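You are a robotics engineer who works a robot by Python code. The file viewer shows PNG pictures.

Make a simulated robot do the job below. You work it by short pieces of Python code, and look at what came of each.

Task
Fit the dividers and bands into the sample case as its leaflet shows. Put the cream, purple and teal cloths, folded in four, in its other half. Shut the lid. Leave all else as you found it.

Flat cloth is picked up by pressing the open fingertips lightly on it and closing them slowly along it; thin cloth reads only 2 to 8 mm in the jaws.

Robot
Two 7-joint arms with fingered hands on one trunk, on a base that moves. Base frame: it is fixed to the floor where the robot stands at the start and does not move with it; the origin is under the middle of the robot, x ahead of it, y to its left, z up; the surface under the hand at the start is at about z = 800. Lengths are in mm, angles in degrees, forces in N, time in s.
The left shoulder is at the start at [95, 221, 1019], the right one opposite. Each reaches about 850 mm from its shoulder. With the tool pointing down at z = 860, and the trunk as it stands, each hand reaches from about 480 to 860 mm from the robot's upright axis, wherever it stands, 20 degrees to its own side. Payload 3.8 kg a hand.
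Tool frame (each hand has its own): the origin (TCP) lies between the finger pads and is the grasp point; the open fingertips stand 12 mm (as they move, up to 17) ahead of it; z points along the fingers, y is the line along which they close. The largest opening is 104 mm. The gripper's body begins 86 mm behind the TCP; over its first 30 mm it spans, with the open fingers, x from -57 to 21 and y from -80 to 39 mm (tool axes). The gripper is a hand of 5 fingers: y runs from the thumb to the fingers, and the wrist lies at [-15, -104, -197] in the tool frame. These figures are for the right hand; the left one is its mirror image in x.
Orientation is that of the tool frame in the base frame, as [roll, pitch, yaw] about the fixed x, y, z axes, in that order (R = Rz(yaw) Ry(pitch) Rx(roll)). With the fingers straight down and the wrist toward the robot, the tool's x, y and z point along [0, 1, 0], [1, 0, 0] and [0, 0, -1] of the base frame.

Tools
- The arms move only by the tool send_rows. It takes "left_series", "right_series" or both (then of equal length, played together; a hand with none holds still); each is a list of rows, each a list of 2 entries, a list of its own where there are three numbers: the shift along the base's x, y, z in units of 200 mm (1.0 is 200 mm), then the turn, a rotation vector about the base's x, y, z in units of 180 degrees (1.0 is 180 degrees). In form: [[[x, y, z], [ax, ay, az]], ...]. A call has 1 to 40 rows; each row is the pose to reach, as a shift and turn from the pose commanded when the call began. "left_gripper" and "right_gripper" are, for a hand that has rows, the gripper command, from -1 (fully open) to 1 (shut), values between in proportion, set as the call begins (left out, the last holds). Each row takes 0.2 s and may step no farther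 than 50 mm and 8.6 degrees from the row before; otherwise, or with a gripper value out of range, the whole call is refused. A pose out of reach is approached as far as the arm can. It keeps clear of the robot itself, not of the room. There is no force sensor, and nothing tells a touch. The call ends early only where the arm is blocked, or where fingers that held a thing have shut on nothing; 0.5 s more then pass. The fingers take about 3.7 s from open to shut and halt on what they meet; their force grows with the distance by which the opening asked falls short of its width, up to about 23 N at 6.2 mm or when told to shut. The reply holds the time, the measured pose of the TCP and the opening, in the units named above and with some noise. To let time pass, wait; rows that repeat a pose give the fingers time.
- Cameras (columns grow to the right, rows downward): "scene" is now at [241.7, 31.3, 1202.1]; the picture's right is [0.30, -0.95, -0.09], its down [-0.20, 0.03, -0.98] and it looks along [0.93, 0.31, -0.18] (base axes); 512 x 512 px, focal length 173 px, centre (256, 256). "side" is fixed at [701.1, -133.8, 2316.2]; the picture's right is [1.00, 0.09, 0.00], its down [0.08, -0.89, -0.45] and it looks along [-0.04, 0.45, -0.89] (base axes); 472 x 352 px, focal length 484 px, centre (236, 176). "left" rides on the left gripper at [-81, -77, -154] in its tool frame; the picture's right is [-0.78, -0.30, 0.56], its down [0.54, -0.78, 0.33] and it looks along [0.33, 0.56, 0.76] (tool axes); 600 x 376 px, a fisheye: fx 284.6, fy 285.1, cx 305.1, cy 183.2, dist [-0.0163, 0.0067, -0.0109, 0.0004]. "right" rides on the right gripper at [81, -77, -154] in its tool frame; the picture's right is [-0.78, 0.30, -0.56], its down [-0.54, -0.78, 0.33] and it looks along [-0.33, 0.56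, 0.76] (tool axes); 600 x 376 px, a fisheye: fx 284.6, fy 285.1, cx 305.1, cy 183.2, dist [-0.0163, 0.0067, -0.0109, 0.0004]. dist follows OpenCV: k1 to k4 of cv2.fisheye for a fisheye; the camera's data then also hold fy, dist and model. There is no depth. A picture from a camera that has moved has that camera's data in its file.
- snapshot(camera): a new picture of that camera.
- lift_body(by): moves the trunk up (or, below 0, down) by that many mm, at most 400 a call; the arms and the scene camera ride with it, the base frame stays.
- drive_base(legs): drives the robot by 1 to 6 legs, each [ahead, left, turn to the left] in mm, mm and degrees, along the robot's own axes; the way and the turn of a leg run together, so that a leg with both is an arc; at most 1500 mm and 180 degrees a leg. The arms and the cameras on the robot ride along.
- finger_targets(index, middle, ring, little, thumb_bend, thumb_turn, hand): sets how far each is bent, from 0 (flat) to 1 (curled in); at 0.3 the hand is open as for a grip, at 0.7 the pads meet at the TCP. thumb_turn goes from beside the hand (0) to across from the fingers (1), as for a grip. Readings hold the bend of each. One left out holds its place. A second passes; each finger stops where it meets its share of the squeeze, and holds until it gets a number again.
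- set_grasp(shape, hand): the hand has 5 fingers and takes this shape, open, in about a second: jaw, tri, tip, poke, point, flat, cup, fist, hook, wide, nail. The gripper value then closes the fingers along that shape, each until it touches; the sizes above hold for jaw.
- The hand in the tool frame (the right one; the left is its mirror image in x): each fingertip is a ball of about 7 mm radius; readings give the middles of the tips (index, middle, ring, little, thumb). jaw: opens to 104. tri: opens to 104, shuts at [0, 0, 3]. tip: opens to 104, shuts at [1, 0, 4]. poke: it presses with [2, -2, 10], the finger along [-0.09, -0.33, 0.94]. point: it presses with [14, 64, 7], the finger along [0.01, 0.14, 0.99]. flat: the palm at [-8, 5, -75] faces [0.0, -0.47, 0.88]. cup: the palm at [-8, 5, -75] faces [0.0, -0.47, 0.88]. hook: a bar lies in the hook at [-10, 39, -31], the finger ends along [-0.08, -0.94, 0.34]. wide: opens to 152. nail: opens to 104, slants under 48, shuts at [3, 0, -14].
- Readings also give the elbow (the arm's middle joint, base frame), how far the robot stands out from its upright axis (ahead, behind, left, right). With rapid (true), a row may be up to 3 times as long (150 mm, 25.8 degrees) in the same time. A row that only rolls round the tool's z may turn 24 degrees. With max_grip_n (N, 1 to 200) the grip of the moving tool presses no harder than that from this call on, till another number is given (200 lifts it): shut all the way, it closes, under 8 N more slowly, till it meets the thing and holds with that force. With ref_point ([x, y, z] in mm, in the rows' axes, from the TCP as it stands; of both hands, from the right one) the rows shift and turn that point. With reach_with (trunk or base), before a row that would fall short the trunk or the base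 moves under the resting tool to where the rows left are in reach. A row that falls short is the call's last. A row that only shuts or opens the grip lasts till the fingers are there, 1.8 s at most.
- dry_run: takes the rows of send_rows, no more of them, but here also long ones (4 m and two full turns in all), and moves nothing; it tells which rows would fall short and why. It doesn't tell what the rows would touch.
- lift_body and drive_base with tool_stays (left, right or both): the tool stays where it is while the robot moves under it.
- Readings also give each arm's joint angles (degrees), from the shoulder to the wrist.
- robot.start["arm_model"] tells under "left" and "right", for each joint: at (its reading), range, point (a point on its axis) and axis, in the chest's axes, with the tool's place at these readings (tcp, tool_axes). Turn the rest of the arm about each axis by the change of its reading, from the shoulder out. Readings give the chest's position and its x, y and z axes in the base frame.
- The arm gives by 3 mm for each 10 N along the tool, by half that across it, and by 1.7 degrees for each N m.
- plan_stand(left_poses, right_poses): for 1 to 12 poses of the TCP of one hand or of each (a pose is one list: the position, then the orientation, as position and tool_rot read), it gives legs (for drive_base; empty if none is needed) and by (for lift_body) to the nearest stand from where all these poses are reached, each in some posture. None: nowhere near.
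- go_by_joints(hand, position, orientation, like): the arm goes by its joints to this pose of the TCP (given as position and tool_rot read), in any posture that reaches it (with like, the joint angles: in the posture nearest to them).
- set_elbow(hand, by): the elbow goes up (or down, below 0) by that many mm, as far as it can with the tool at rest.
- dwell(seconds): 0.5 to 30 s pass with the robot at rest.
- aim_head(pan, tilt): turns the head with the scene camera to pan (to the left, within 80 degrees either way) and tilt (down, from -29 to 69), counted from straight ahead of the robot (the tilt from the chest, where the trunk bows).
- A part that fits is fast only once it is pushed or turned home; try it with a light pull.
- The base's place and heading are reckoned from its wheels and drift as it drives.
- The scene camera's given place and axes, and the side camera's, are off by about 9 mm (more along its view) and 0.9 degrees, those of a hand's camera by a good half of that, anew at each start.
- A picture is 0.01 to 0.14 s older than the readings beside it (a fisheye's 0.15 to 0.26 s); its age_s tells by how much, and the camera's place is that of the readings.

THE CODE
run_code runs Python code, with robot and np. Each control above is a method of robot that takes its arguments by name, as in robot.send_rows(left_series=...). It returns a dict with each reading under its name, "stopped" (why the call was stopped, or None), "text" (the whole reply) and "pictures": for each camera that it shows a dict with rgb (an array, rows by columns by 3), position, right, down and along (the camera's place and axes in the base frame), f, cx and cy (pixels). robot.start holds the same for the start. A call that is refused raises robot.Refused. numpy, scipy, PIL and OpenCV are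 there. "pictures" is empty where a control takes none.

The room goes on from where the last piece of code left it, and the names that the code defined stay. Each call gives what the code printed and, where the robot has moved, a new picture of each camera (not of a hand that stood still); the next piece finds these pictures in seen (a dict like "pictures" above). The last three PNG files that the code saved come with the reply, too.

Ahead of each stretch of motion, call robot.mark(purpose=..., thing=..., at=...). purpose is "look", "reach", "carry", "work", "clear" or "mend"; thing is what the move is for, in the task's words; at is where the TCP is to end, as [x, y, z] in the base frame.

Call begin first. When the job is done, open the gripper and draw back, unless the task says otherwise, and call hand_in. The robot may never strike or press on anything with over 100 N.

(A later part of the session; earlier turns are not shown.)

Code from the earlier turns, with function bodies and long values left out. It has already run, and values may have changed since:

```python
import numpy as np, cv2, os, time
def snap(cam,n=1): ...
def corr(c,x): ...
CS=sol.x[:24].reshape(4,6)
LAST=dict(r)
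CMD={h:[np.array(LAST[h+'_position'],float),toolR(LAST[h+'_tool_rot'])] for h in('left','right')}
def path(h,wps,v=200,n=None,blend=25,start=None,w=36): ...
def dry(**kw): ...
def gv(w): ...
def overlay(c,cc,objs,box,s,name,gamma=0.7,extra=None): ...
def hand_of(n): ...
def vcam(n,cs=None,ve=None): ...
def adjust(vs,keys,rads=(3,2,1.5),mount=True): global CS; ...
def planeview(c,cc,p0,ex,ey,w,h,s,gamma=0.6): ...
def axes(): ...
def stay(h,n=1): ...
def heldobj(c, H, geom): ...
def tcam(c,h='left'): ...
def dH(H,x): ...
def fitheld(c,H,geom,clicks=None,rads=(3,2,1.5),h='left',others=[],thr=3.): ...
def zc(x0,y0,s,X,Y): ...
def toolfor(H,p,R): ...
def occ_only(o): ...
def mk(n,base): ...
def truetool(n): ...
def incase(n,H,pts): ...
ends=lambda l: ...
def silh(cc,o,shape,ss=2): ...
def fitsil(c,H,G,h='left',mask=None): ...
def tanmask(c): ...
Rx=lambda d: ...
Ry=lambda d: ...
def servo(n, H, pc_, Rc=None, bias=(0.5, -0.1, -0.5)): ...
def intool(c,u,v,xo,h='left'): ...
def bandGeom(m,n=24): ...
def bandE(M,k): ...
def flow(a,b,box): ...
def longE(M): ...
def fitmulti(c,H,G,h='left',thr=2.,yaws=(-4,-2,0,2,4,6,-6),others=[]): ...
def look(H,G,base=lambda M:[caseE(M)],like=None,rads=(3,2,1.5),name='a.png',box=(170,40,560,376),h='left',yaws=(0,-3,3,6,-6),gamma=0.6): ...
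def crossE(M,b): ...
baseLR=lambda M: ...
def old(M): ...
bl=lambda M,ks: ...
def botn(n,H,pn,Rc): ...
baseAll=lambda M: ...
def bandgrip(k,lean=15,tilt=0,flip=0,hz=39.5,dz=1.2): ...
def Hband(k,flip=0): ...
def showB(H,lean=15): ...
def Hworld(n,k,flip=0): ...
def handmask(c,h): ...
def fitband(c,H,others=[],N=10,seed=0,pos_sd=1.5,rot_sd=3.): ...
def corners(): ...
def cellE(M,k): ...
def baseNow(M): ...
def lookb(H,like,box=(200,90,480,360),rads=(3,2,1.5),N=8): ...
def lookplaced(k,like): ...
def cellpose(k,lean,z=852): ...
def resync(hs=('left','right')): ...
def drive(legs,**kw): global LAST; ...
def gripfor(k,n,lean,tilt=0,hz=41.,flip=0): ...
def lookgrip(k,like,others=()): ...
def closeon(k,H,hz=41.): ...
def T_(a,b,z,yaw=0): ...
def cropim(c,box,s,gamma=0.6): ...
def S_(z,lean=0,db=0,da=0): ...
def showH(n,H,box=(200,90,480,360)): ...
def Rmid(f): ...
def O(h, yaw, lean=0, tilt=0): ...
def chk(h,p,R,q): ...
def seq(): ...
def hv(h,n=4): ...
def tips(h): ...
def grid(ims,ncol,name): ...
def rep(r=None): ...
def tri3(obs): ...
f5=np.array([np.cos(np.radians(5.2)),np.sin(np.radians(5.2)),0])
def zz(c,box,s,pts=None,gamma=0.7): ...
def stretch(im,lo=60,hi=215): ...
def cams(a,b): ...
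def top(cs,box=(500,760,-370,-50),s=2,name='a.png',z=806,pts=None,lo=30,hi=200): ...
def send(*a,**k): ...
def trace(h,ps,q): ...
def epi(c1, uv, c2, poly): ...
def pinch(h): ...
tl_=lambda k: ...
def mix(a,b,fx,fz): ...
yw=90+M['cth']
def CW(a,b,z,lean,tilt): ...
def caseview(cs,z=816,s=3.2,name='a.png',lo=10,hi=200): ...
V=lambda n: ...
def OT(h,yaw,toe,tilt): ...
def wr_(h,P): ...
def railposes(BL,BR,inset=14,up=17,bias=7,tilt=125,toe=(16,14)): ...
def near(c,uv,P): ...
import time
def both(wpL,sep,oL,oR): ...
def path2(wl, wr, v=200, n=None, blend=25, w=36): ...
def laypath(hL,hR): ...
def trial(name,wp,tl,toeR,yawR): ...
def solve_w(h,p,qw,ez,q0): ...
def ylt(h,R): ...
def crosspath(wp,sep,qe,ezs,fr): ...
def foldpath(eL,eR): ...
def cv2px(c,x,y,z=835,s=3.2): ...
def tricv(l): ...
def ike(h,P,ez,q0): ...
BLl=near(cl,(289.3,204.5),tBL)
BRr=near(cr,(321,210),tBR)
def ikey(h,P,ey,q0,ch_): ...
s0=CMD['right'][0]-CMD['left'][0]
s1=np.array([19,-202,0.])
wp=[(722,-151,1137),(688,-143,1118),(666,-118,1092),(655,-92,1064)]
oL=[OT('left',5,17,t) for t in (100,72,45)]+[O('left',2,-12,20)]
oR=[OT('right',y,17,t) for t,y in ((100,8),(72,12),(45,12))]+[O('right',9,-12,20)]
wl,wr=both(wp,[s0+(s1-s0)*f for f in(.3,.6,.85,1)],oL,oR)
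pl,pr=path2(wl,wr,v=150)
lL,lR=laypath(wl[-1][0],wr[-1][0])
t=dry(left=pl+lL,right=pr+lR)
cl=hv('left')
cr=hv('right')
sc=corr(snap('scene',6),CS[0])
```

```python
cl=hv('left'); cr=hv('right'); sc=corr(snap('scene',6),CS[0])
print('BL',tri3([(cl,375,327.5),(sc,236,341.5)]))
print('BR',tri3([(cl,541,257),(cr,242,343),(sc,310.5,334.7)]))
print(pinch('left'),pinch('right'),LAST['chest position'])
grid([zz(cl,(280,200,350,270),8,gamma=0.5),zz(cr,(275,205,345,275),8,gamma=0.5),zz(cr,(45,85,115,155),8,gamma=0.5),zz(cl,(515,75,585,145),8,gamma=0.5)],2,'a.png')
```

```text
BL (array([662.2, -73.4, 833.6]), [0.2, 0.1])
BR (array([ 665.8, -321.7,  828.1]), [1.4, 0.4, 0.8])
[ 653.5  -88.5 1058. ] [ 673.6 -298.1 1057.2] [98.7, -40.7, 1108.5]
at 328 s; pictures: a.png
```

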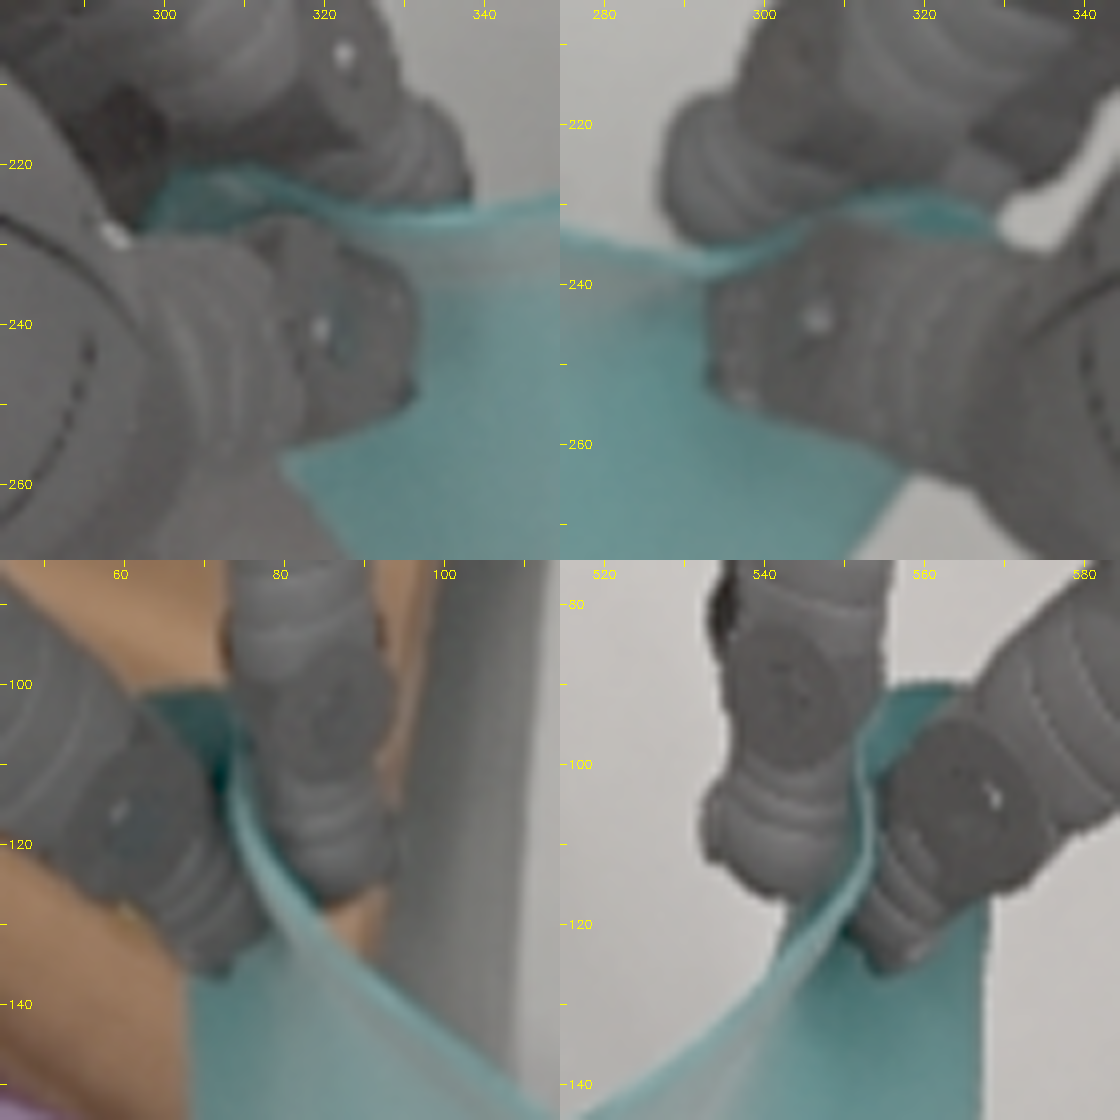

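```python
hL=CMD['left'][0].copy(); hR=CMD['right'][0].copy()
lL,lR=laypath(hL+[0,0,-5],hR+[0,-2,-1])
pl,pr=path2(lL,lR,v=110,blend=6); t=dry(left=pl,right=pr); print(len(pl),t[:100]); assert t.startswith('every')
robot.mark(purpose='work',thing='teal cloth',at=[float(x) for x in lL[-1][0]])
send(left=pl,right=pr)
time.sleep(0.4)
cl=hv('left'); cr=hv('right'); sc=corr(snap('scene',4),CS[0])
top((cl,cr,sc),box=(480,740,-360,-40))
```

```text
14 every row is in reach
left fingertips at the last pose, as now bent (base frame): [[534.0, -112.0, 9
t 330.8 stopped None
left [ 530.8 -102.9  921.6] err [-1.7  0.2  2.6] [-0.4 -0.1  0.1] grip 0.0 tri q [67.4, 17.0, -62.3, 121.5, 23.8, -104.0, 80.6] elbow [384.0, 240.2, 952.0]
right [ 550.  -307.6  924.3] err [-1.5 -0.5  1.3] [-0.2 -0.1  0.4] grip 0.0 tri q [35.2, 93.3, -24.3, 128.7, 78.0, -46.4, 38.2] elbow [159.9, -554.0, 1116.2]
at 331 s; pictures: scene, right, left, side, a.png
```

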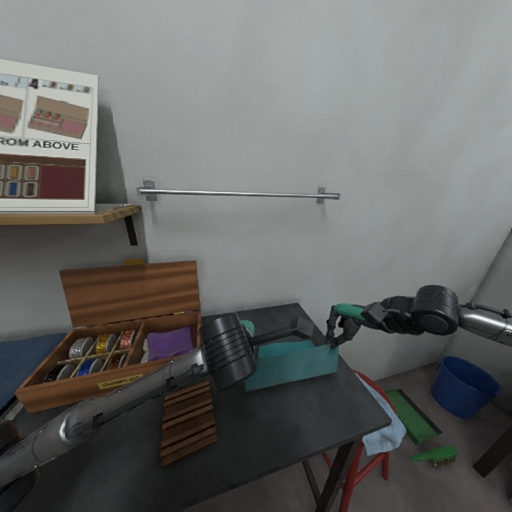

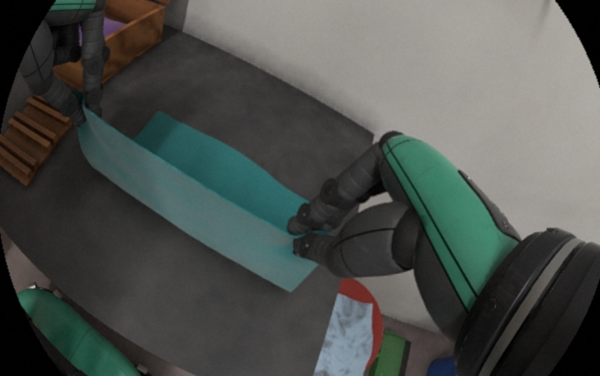

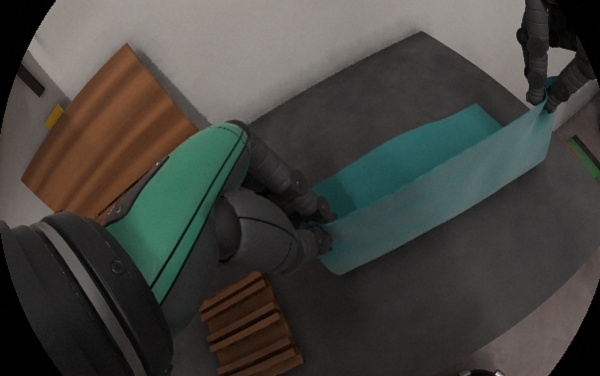

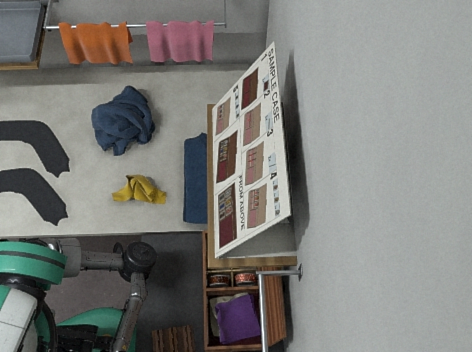

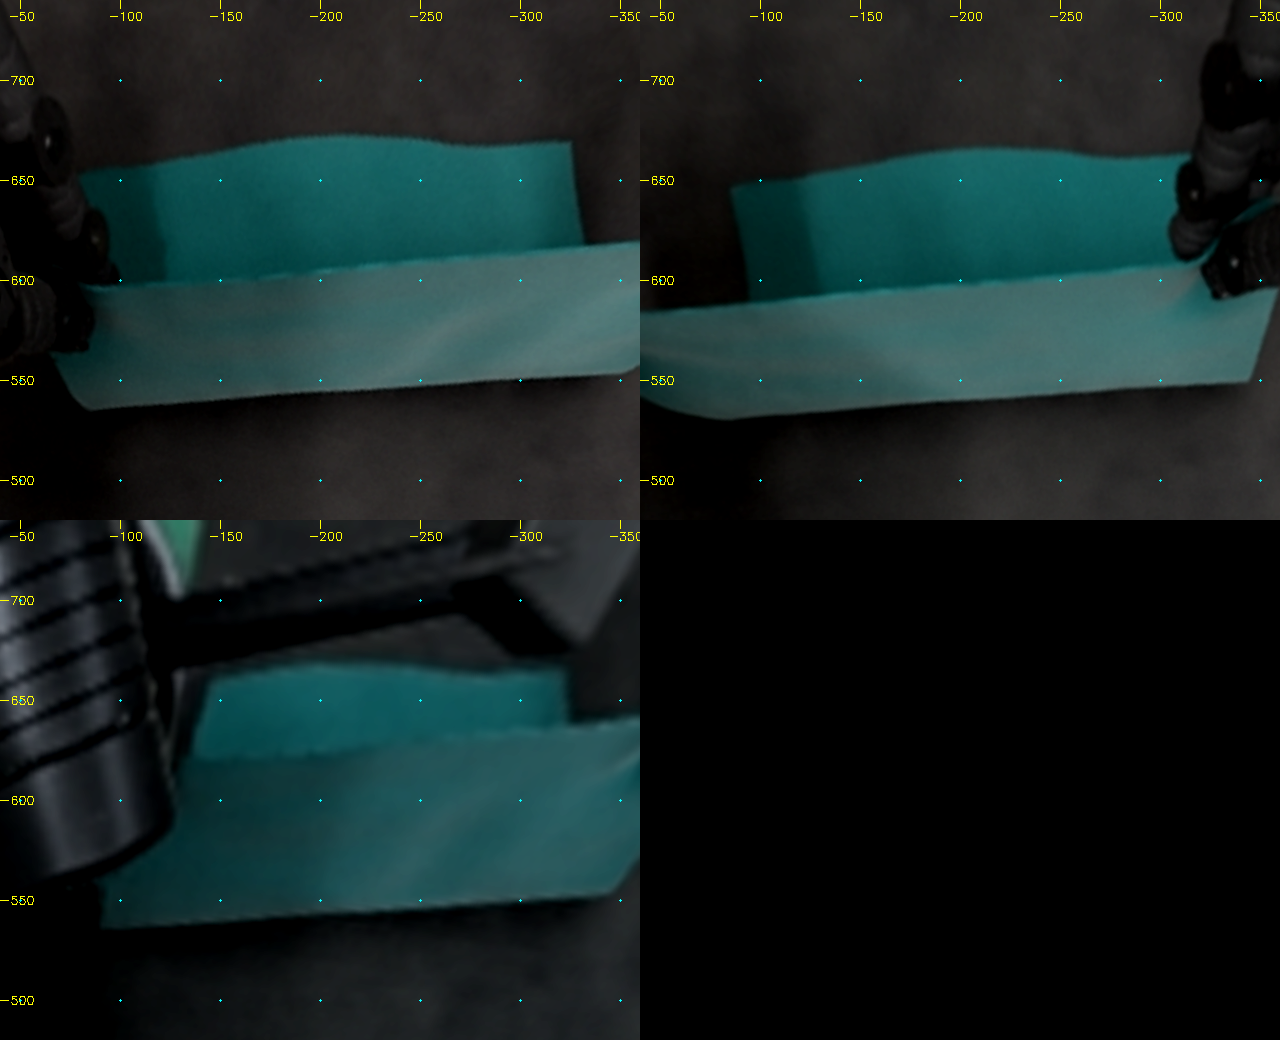

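```python
def foldpath(eL,eR,te=-22):
    a=CMD['left'][0].copy(); b=CMD['right'][0].copy()
    fr=[(.1,.05),(.3,.2),(.52,.42),(.72,.64),(.88,.84),(.97,.96),(1,1)]; tl=np.linspace(5,te,len(fr)+1)[1:]
    return [(mix(a,eL,*f),O('left',2,-12,t)) for f,t in zip(fr,tl)],[(mix(b,eR,*f),O('right',9,-12,t)) for f,t in zip(fr,tl)]
eL=np.array([637,-101.5,825]); eR=np.array([652.5,-306,822.5])
wl,wr=foldpath(eL,eR,-26); pl,pr=path2(wl,wr,v=110,blend=6); t=dry(left=pl,right=pr); print(len(pl),t); assert t.startswith('every')
robot.mark(purpose='work',thing='teal cloth',at=[float(x) for x in eL])
send(left=pl,right=pr)
time.sleep(0.4)
cl=hv('left'); cr=hv('right'); sc=corr(snap('scene',4),CS[0])
top((cl,cr,sc),box=(480,740,-360,-40),z=812)
```

```text
9 every row is in reach
left fingertips at the last pose, as now bent (base frame): [[636.0, -111.0, 825.0], [636.0, -95.0, 820.0], [659.0, -63.0, 881.0], [659.0, -50.0, 885.0], [627.0, -101.0, 827.0]]
right fingertips at the last pose, as now bent (base frame): [[649.0, -297.0, 822.0], [653.0, -313.0, 817.0], [682.0, -339.0, 879.0], [685.0, -351.0, 881.0], [643.0, -309.0, 824.0]]
t 333.3 stopped None
left [ 635.9 -101.4  827.3] err [-1.1  0.1  2.3] [-0.1 -0.   0.3] grip 0.0 tri q [70.6, 5.9, -53.1, 71.4, 47.6, -90.6, 52.1] elbow [399.0, 185.9, 967.0]
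right [ 650.8 -306.7  823.4] err [-1.7 -0.7  0.9] [-0.1  0.1  0.3] grip 0.0 tri q [65.7, 41.9, -42.2, 74.3, 68.6, -89.5, 10.7] elbow [338.1, -443.0, 984.9]
at 333 s; pictures: scene, right, left, side, a.png
```

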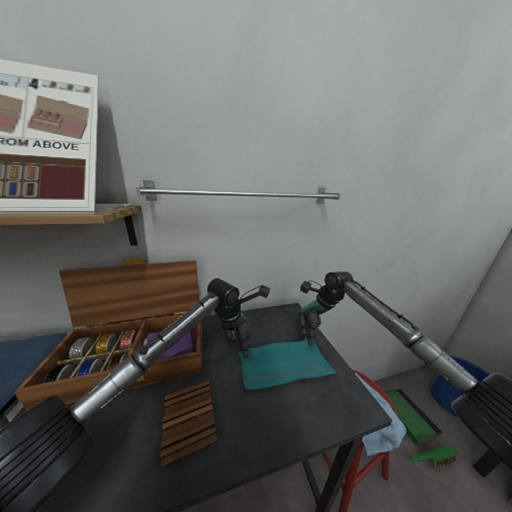

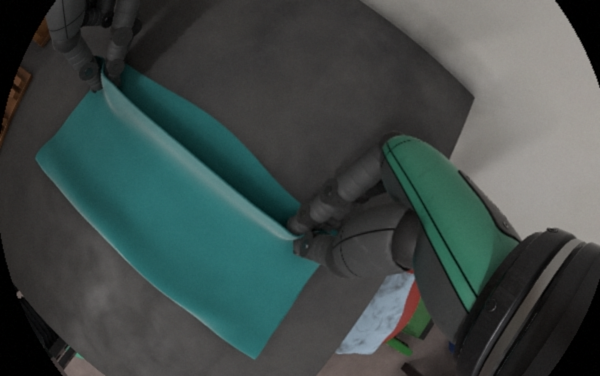

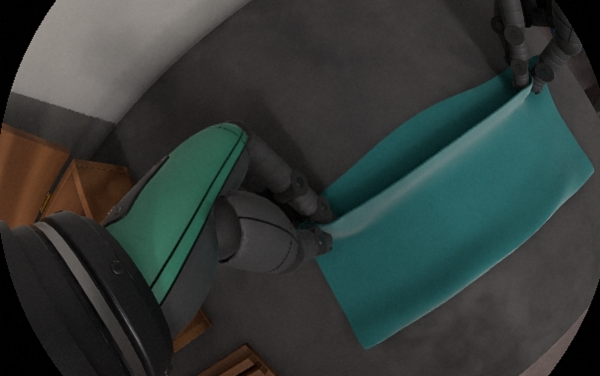

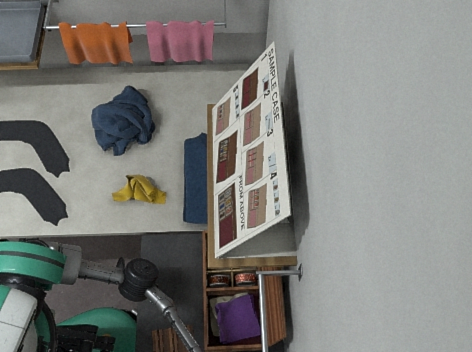

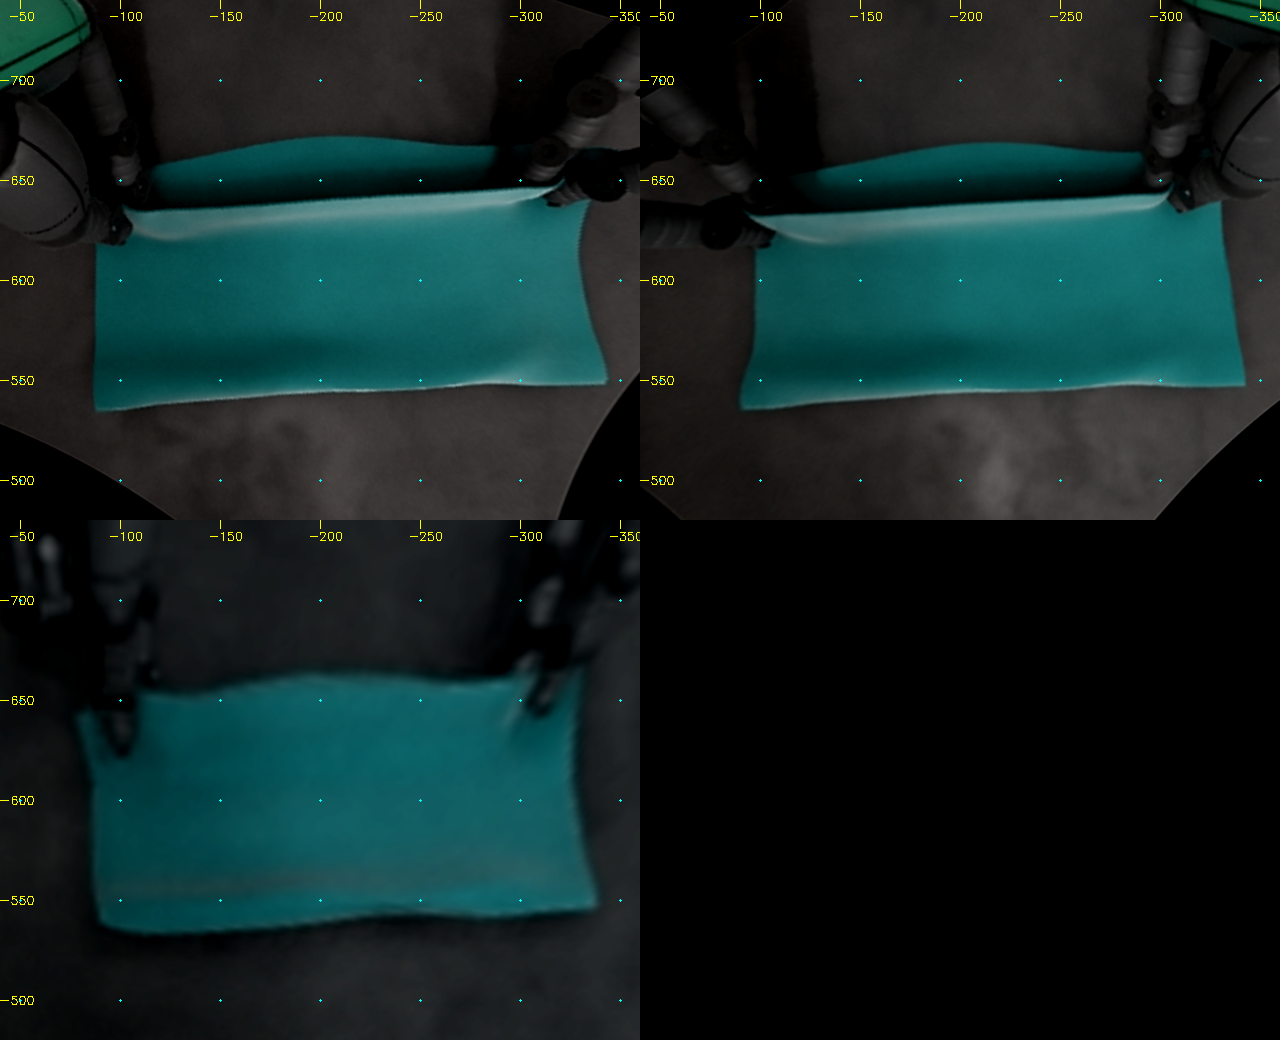

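```python
a=CMD['left']; b=CMD['right']
offs=[(3,0),(6,0),(9,0),(12,1),(15,3),(19,10),(23,24),(24,42)]
pl=[(a[0]+f5*s+[0,0,h],a[1]) for s,h in offs]; pr=[(b[0]+f5*s+[0,0,h],b[1]) for s,h in offs]
robot.mark(purpose='clear',thing='teal cloth',at=[float(x) for x in pl[-1][0]])
send(left=pl,right=pr,lg=gv(32),rg=gv(32)); rep()
time.sleep(0.4)
cl=hv('left'); cr=hv('right'); sc=corr(snap('scene',4),CS[0])
top((cl,cr,sc),box=(480,740,-360,-40),z=810)
```

```text
t 335.3 stopped None
left [659.5 -98.9 868.9] err [-1.4  0.4  1.9] [ 0.  -0.1  0.3] grip 31.3 tri q [77.2, 3.6, -52.1, 64.5, 50.4, -92.0, 49.5] elbow [413.2, 175.1, 998.9]
right [ 675.2 -303.8  865.4] err [-1.2  0.   0.9] [-0.1 -0.   0.2] grip 32.7 tri q [73.2, 37.6, -42.4, 66.9, 67.6, -93.5, 8.8] elbow [361.8, -424.9, 1006.2]
left 31.3 [[-8.9, 22.4, 4.3], [8.4, 23.3, 5.1], [0.5, -22.9, 3.2]] [0.57, 0.58, 0.95, 0.96, 0.58, 1.0] z [857.4 852.7 875.8]
right 32.7 [[9.8, 22.6, 4.6], [-9.6, 22.7, 4.0], [0.2, -23.6, 3.1]] [0.57, 0.58, 0.95, 0.96, 0.57, 1.0] z [853.7 850.2 872.8]
at 335 s; pictures: scene, right, left, side, a.png
```

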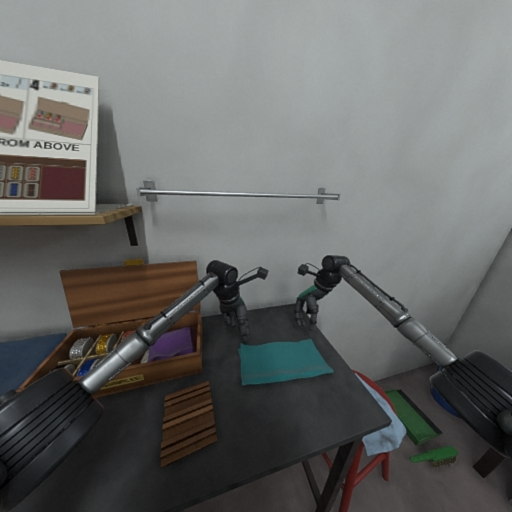

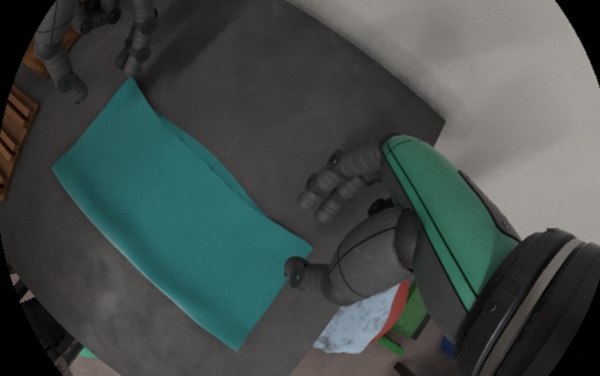

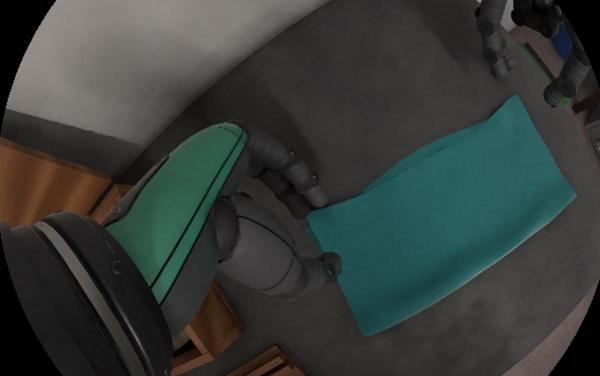

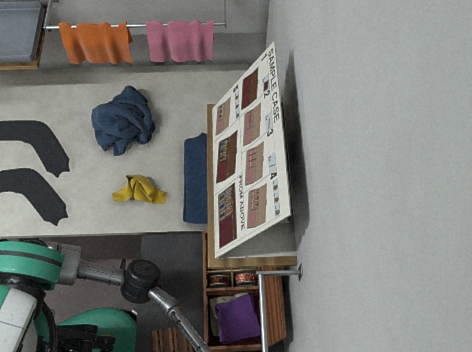

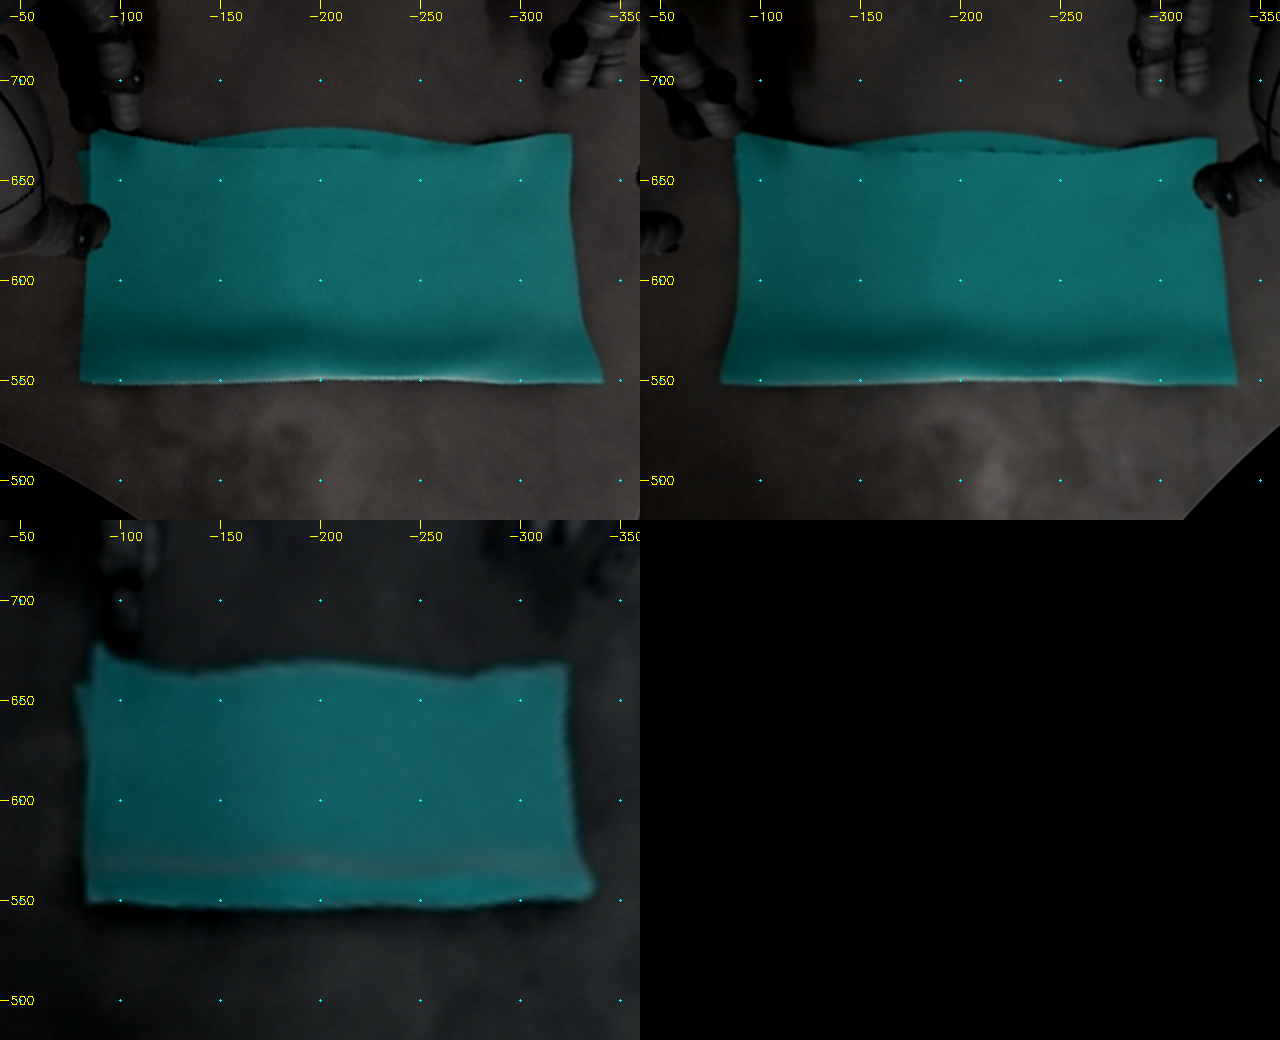

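```python
cx_,cy_=608.5,-207.5; Rg=O('right',90.7,1,1.7)
wl=[(np.array([625,-70,930.]),O('left',-5,-8,-14)),(np.array([560,70,965.]),O('left',-30,-3,-4)),(np.array([545,250,950.]),O('left',-55,0,0))]
wr=[(np.array([660,-280,885.]),O('right',30,-8,-14)),(np.array([613,-214,872.]),O('right',84,1,1.7)),(np.array([cx_,cy_,845]),Rg),(np.array([cx_,cy_,820]),Rg)]
pr=path('right',wr,n=17,blend=12); pl=path('left',wl,n=15); pr+=[(np.array([cx_,cy_,z]),Rg) for z in(815.5,812.3,811)]; pl+=[pl[-1]]*5
nxt=[(np.array([cx_,cy_,870]),Rg),(np.array([615,-160,980.]),O('right',yw,14,0)),CW(-6,-290,950,14,0),CW(-8,-140,915,14,6),CW(-8,-45,862,14,17)]
t=dry(left=pl+[pl[-1]]*5,right=pr+nxt); print(t[:300],min(cams(a,b) for a,b in zip(pl,pr)))
t=dry(left=pl,right=pr); assert t.startswith('every')
robot.mark(purpose='reach',thing='teal cloth',at=[cx_,cy_,811])
send(left=pl,right=pr,rg=gv(40)); rep()
time.sleep(0.3)
cl=hv('left'); cr=hv('right'); sc=corr(snap('scene',4),CS[0])
top((cr,sc),box=(480,740,-360,-40),z=810,pts=tips('right')[[0,1,4]])
```

```text
every row is in reach
left fingertips at the last pose, as now bent (base frame): [[549.0, 226.0, 948.0], [564.0, 237.0, 948.0], [560.0, 271.0, 1008.0], [569.0, 278.0, 1014.0], [529.0, 270.0, 949.0]]
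right fingertips at the last pose, as now bent (base frame): [[646.0, 190.0, 865.0], [663.0, 192.0,  120.26447558885538
t 339.5 stopped None
left [543.6 250.5 952.5] err [-1.4  0.5  2.5] [-0.3  0.   0.3] grip 31.3 tri q [42.6, 75.6, -16.6, 112.0, 101.0, -75.6, -26.9] elbow [205.0, 461.0, 1047.1]
right [ 607.  -207.9  813.6] err [-1.5 -0.4  2.6] [-0.3 -0.2  0.3] grip 39.4 tri q [56.0, 40.3, -38.5, 86.0, 88.9, -84.7, -62.9] elbow [319.0, -437.0, 951.0]
left 31.3 [[-8.9, 22.4, 4.3], [8.4, 23.3, 5.1], [0.5, -22.9, 3.2]] [0.57, 0.58, 0.95, 0.96, 0.58, 1.0] z [948.3 947.5 949.2]
right 39.4 [[8.8, 27.1, 4.3], [-8.1, 27.2, 3.9], [0.4, -28.6, 3.1]] [0.54, 0.55, 0.95, 0.96, 0.55, 1.0] z [809.8 810.5 809.8]
at 340 s; pictures: scene, right, left, side, a.png
```

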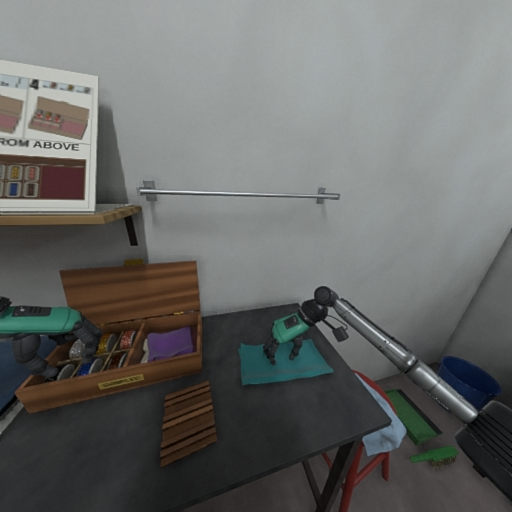

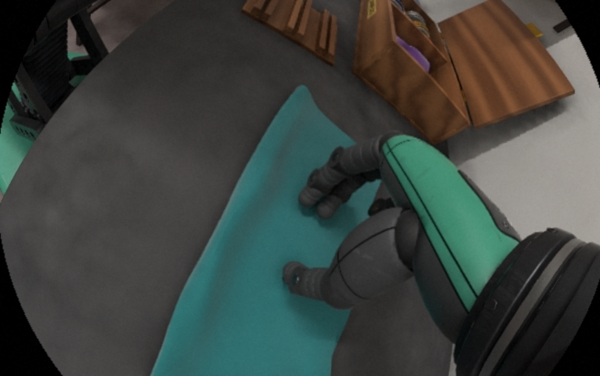

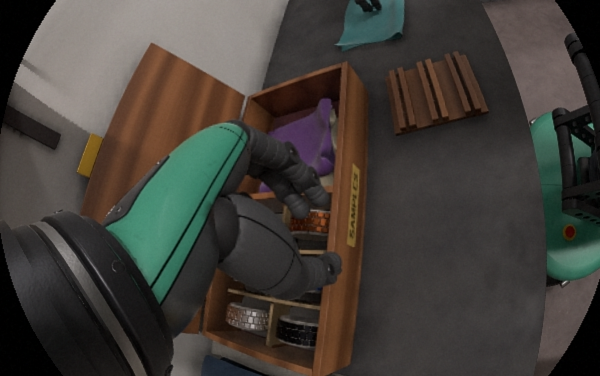

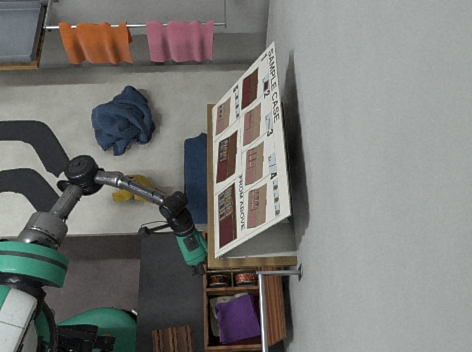

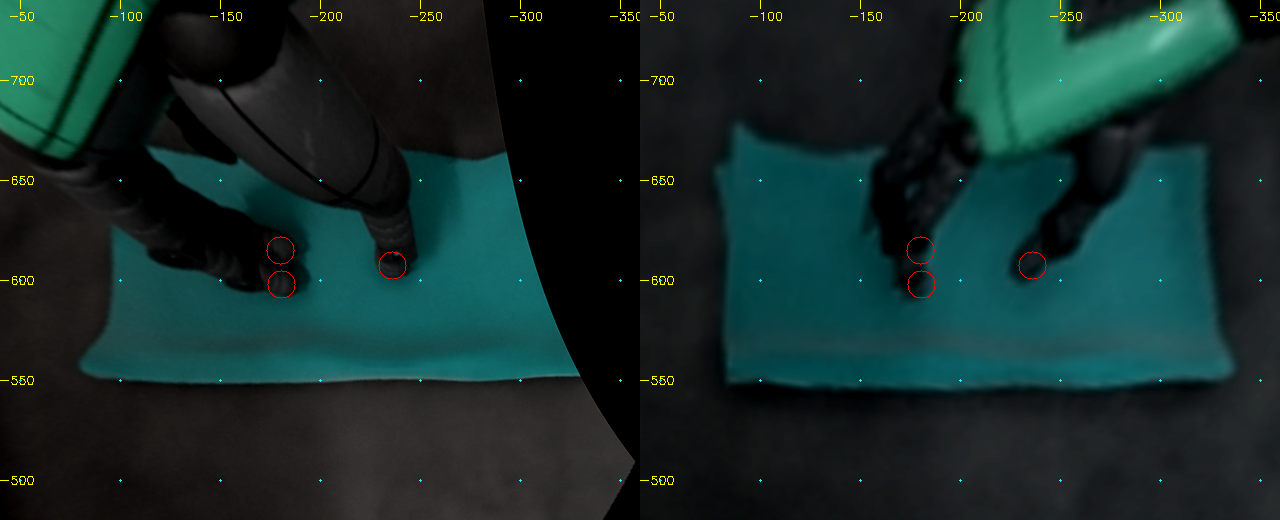

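```python
p=CMD['right'][0]+[0,0,-0.8]
send(right=[(p,Rg)]*2,rg=1,max_grip_n=10); rep()
robot.mark(purpose='work',thing='teal cloth',at=[float(p[0]),float(p[1]),float(p[2]+56)])
send(right=[(p+[0,0,h],Rg) for h in(8,20,38,56)]); rep()
time.sleep(0.4)
cl=hv('left'); cr=hv('right'); sc=corr(snap('scene',4),CS[0])
grid([zz(sc,(220,290,360,410),4.5),zz(cl,(320,0,440,80),5)],2,'a.png')
```

```text
t 342.3 stopped None
right [ 607.4 -208.4  813.2] err [-1.1 -0.9  3. ] [-0.4 -0.3  0.2] grip 0.0 tri q [56.0, 40.3, -38.5, 85.9, 88.8, -84.6, -63.0] elbow [319.0, -437.0, 951.0]
left 31.3 [[-8.9, 22.4, 4.3], [8.4, 23.3, 5.1], [0.5, -22.9, 3.2]] [0.57, 0.58, 0.95, 0.96, 0.58, 1.0] z [948.4 947.6 949.3]
right 0.0 [[8.8, 0.0, 2.1], [-8.1, 1.9, 4.6], [-0.1, -4.1, 2.6]] [0.71, 0.71, 0.99, 1.0, 0.7, 1.0] z [810.9 808.8 810.5]
t 343.6 stopped None
right [ 606.7 -207.5  867.9] err [-1.8  0.   1.7] [-0.3 -0.2  0.2] grip 0.0 tri q [60.4, 40.7, -36.7, 88.4, 90.8, -89.5, -58.0] elbow [329.0, -439.1, 967.0]
left 31.3 [[-8.9, 22.4, 4.3], [8.4, 23.3, 5.1], [0.5, -22.9, 3.2]] [0.57, 0.58, 0.95, 0.96, 0.58, 1.0] z [948.3 947.5 949.2]
right 0.0 [[9.0, 3.9, 4.4], [-9.1, 3.3, 3.8], [-0.1, -4.1, 2.6]] [0.7, 0.71, 0.97, 0.98, 0.7, 1.0] z [863.4 864.4 865.2]
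at 344 s; pictures: scene, right, side, a.png
```

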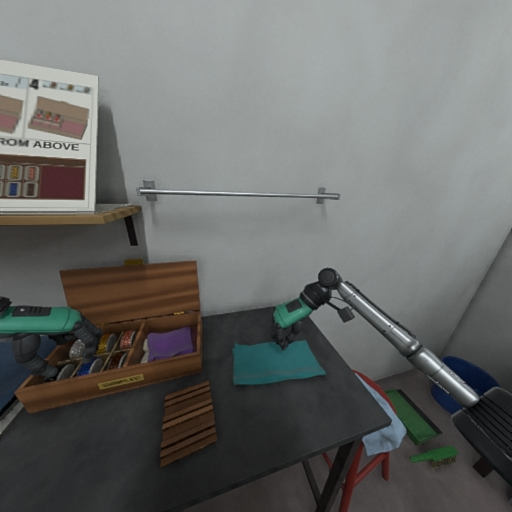

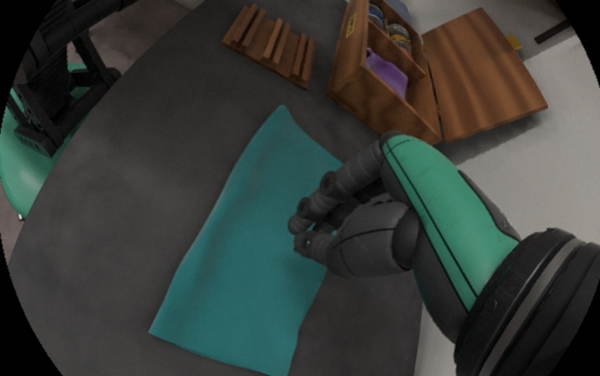

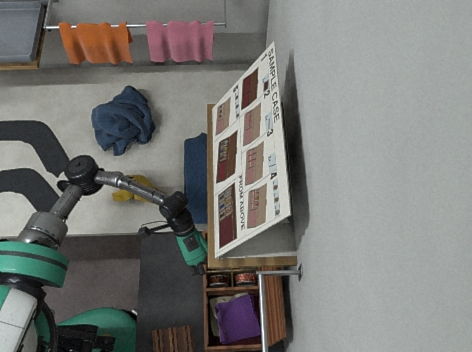

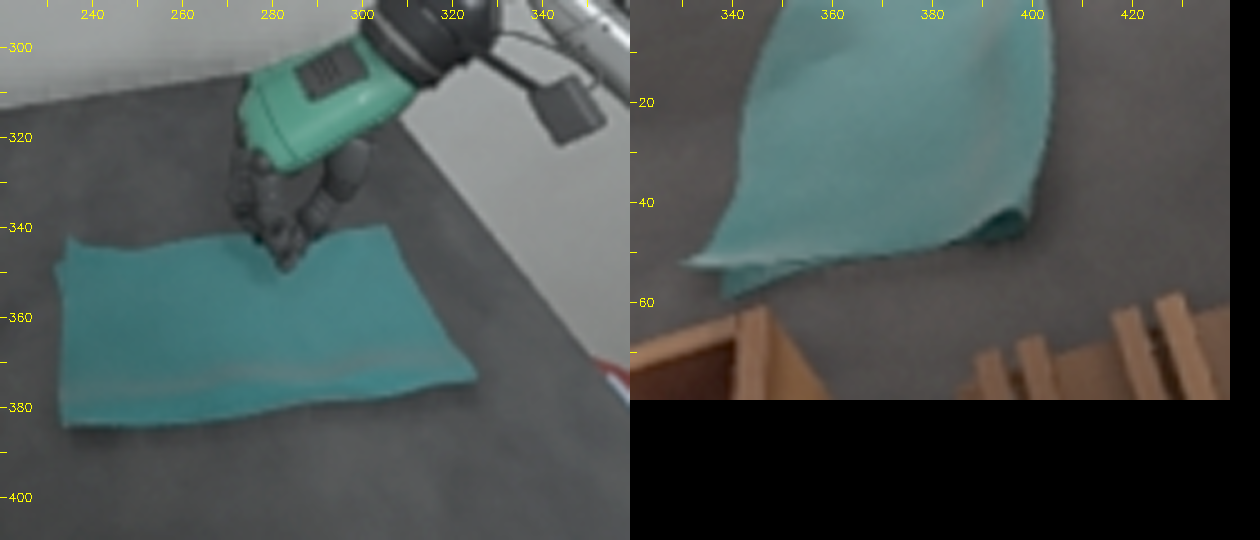

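```python
top((cr,sc,cl),box=(480,740,-340,-20),z=810)
```

```text
at 344 s; pictures: a.png
```

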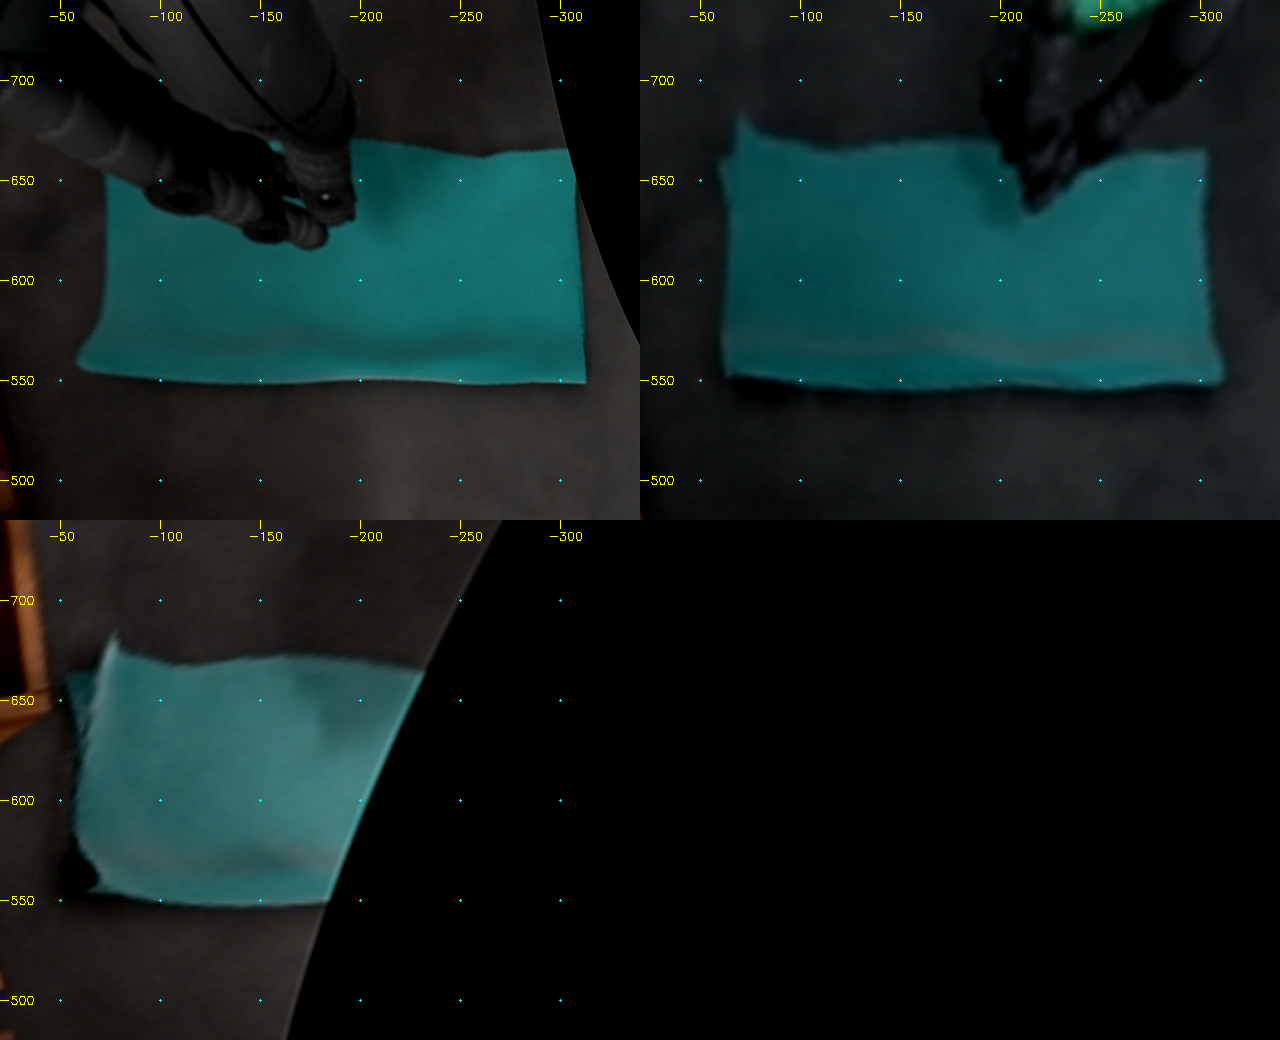

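```python
cx_,cy_=609.0,-186.0; Rg=O('right',89.7,0.6,0.3)
pr=[(np.array([cx_,cy_-16,860]),Rg),(np.array([cx_,cy_-7,848]),Rg),(np.array([cx_,cy_-1,836]),Rg)]+[(np.array([cx_,cy_,z]),Rg) for z in(828,822,818,815,812.5,810.5,809.3)]
robot.mark(purpose='mend',thing='teal cloth',at=[cx_,cy_,809.3])
send(right=pr,rg=gv(46)); rep()
time.sleep(0.3)
cr=hv('right'); sc=corr(snap('scene',4),CS[0])
grid([zz(cr,(250,160,370,310),4.5),zz(sc,(220,290,360,410),4.5)],2,'a.png')
```

```text
t 346.0 stopped None
right [ 607.4 -186.3  813.1] err [-1.6 -0.3  3.8] [-0.  -0.4  0.3] grip 45.4 tri q [57.2, 38.5, -40.9, 86.9, 86.7, -83.3, -59.0] elbow [326.1, -428.9, 950.9]
left 31.3 [[-8.9, 22.4, 4.3], [8.4, 23.3, 5.1], [0.5, -22.9, 3.2]] [0.57, 0.58, 0.95, 0.96, 0.58, 1.0] z [948.5 947.7 949.4]
right 45.4 [[8.9, 29.7, 4.3], [-8.9, 30.4, 4.2], [-0.5, -31.9, 3.4]] [0.52, 0.52, 0.95, 0.96, 0.53, 1.0] z [808.8 809.2 809.5]
at 346 s; pictures: scene, right, side, a.png
```

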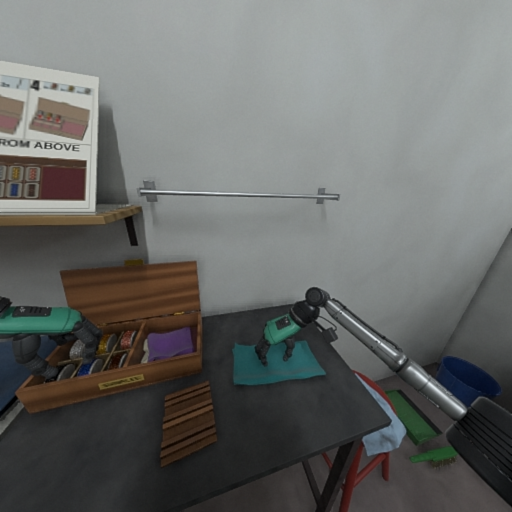

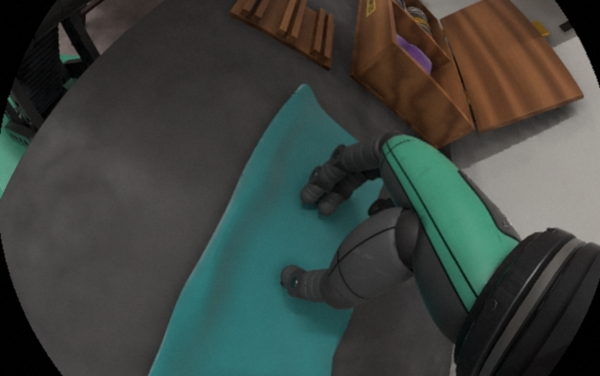

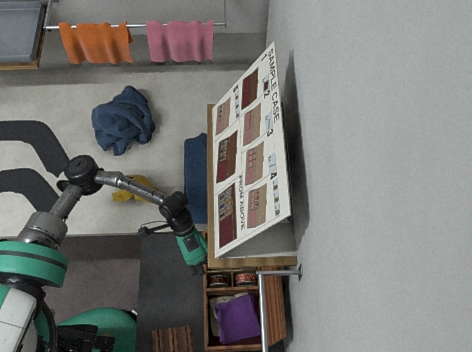

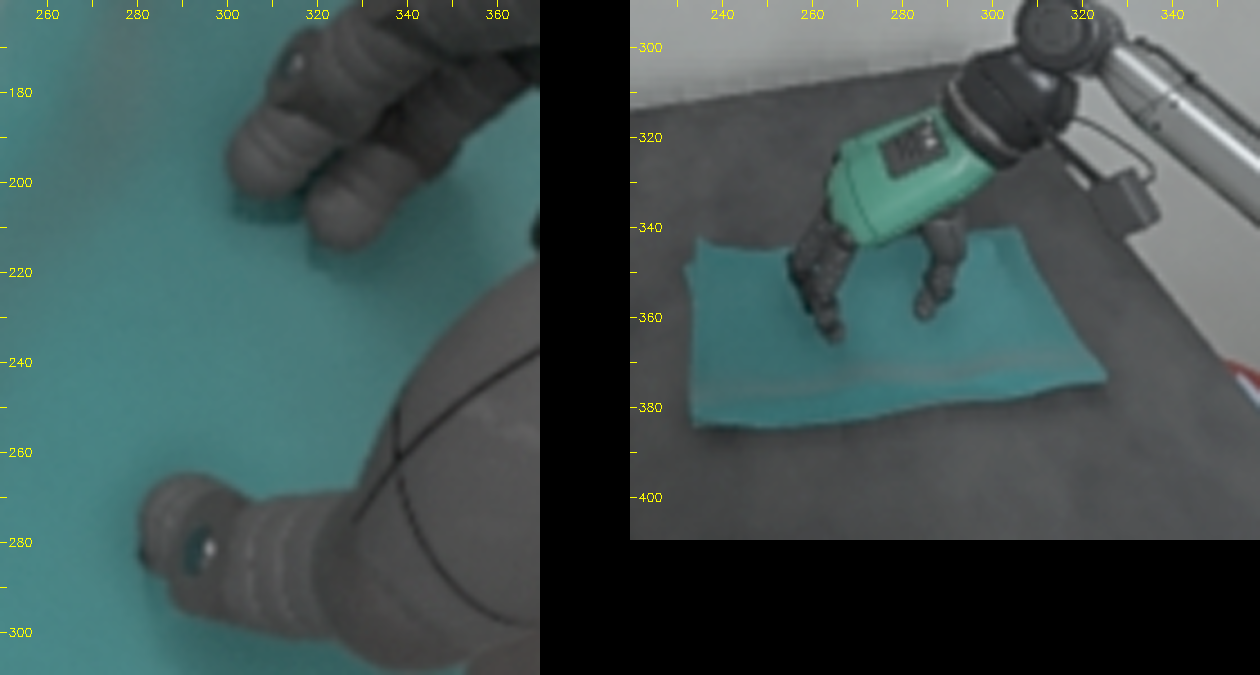

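```python
Rg=O('right',89.7,0.6,-1.3); p=CMD['right'][0].copy()
send(right=[(p,Rg)]*2,rg=gv(26),max_grip_n=10); rep()
time.sleep(0.3)
cr=hv('right'); sc=corr(snap('scene',4),CS[0])
grid([zz(cr,(250,160,370,310),4.5),zz(sc,(220,290,360,410),4.5)],2,'a.png')
```

```text
t 346.9 stopped None
right [ 607.9 -186.   813.3] err [-1.1  0.   4. ] [ 0.3 -0.4  0.3] grip 27.8 tri q [57.9, 38.2, -41.6, 86.9, 85.8, -83.8, -58.2] elbow [328.1, -428.0, 951.9]
left 31.3 [[-8.9, 22.4, 4.3], [8.4, 23.3, 5.1], [0.5, -22.9, 3.2]] [0.57, 0.58, 0.95, 0.96, 0.58, 1.0] z [948.4 947.6 949.3]
right 27.8 [[8.9, 20.8, 4.0], [-10.5, 20.8, 3.5], [0.4, -22.3, 2.4]] [0.59, 0.6, 0.95, 0.96, 0.59, 1.0] z [808.8 809.6 811.3]
at 348 s; pictures: scene, right, side, a.png
```

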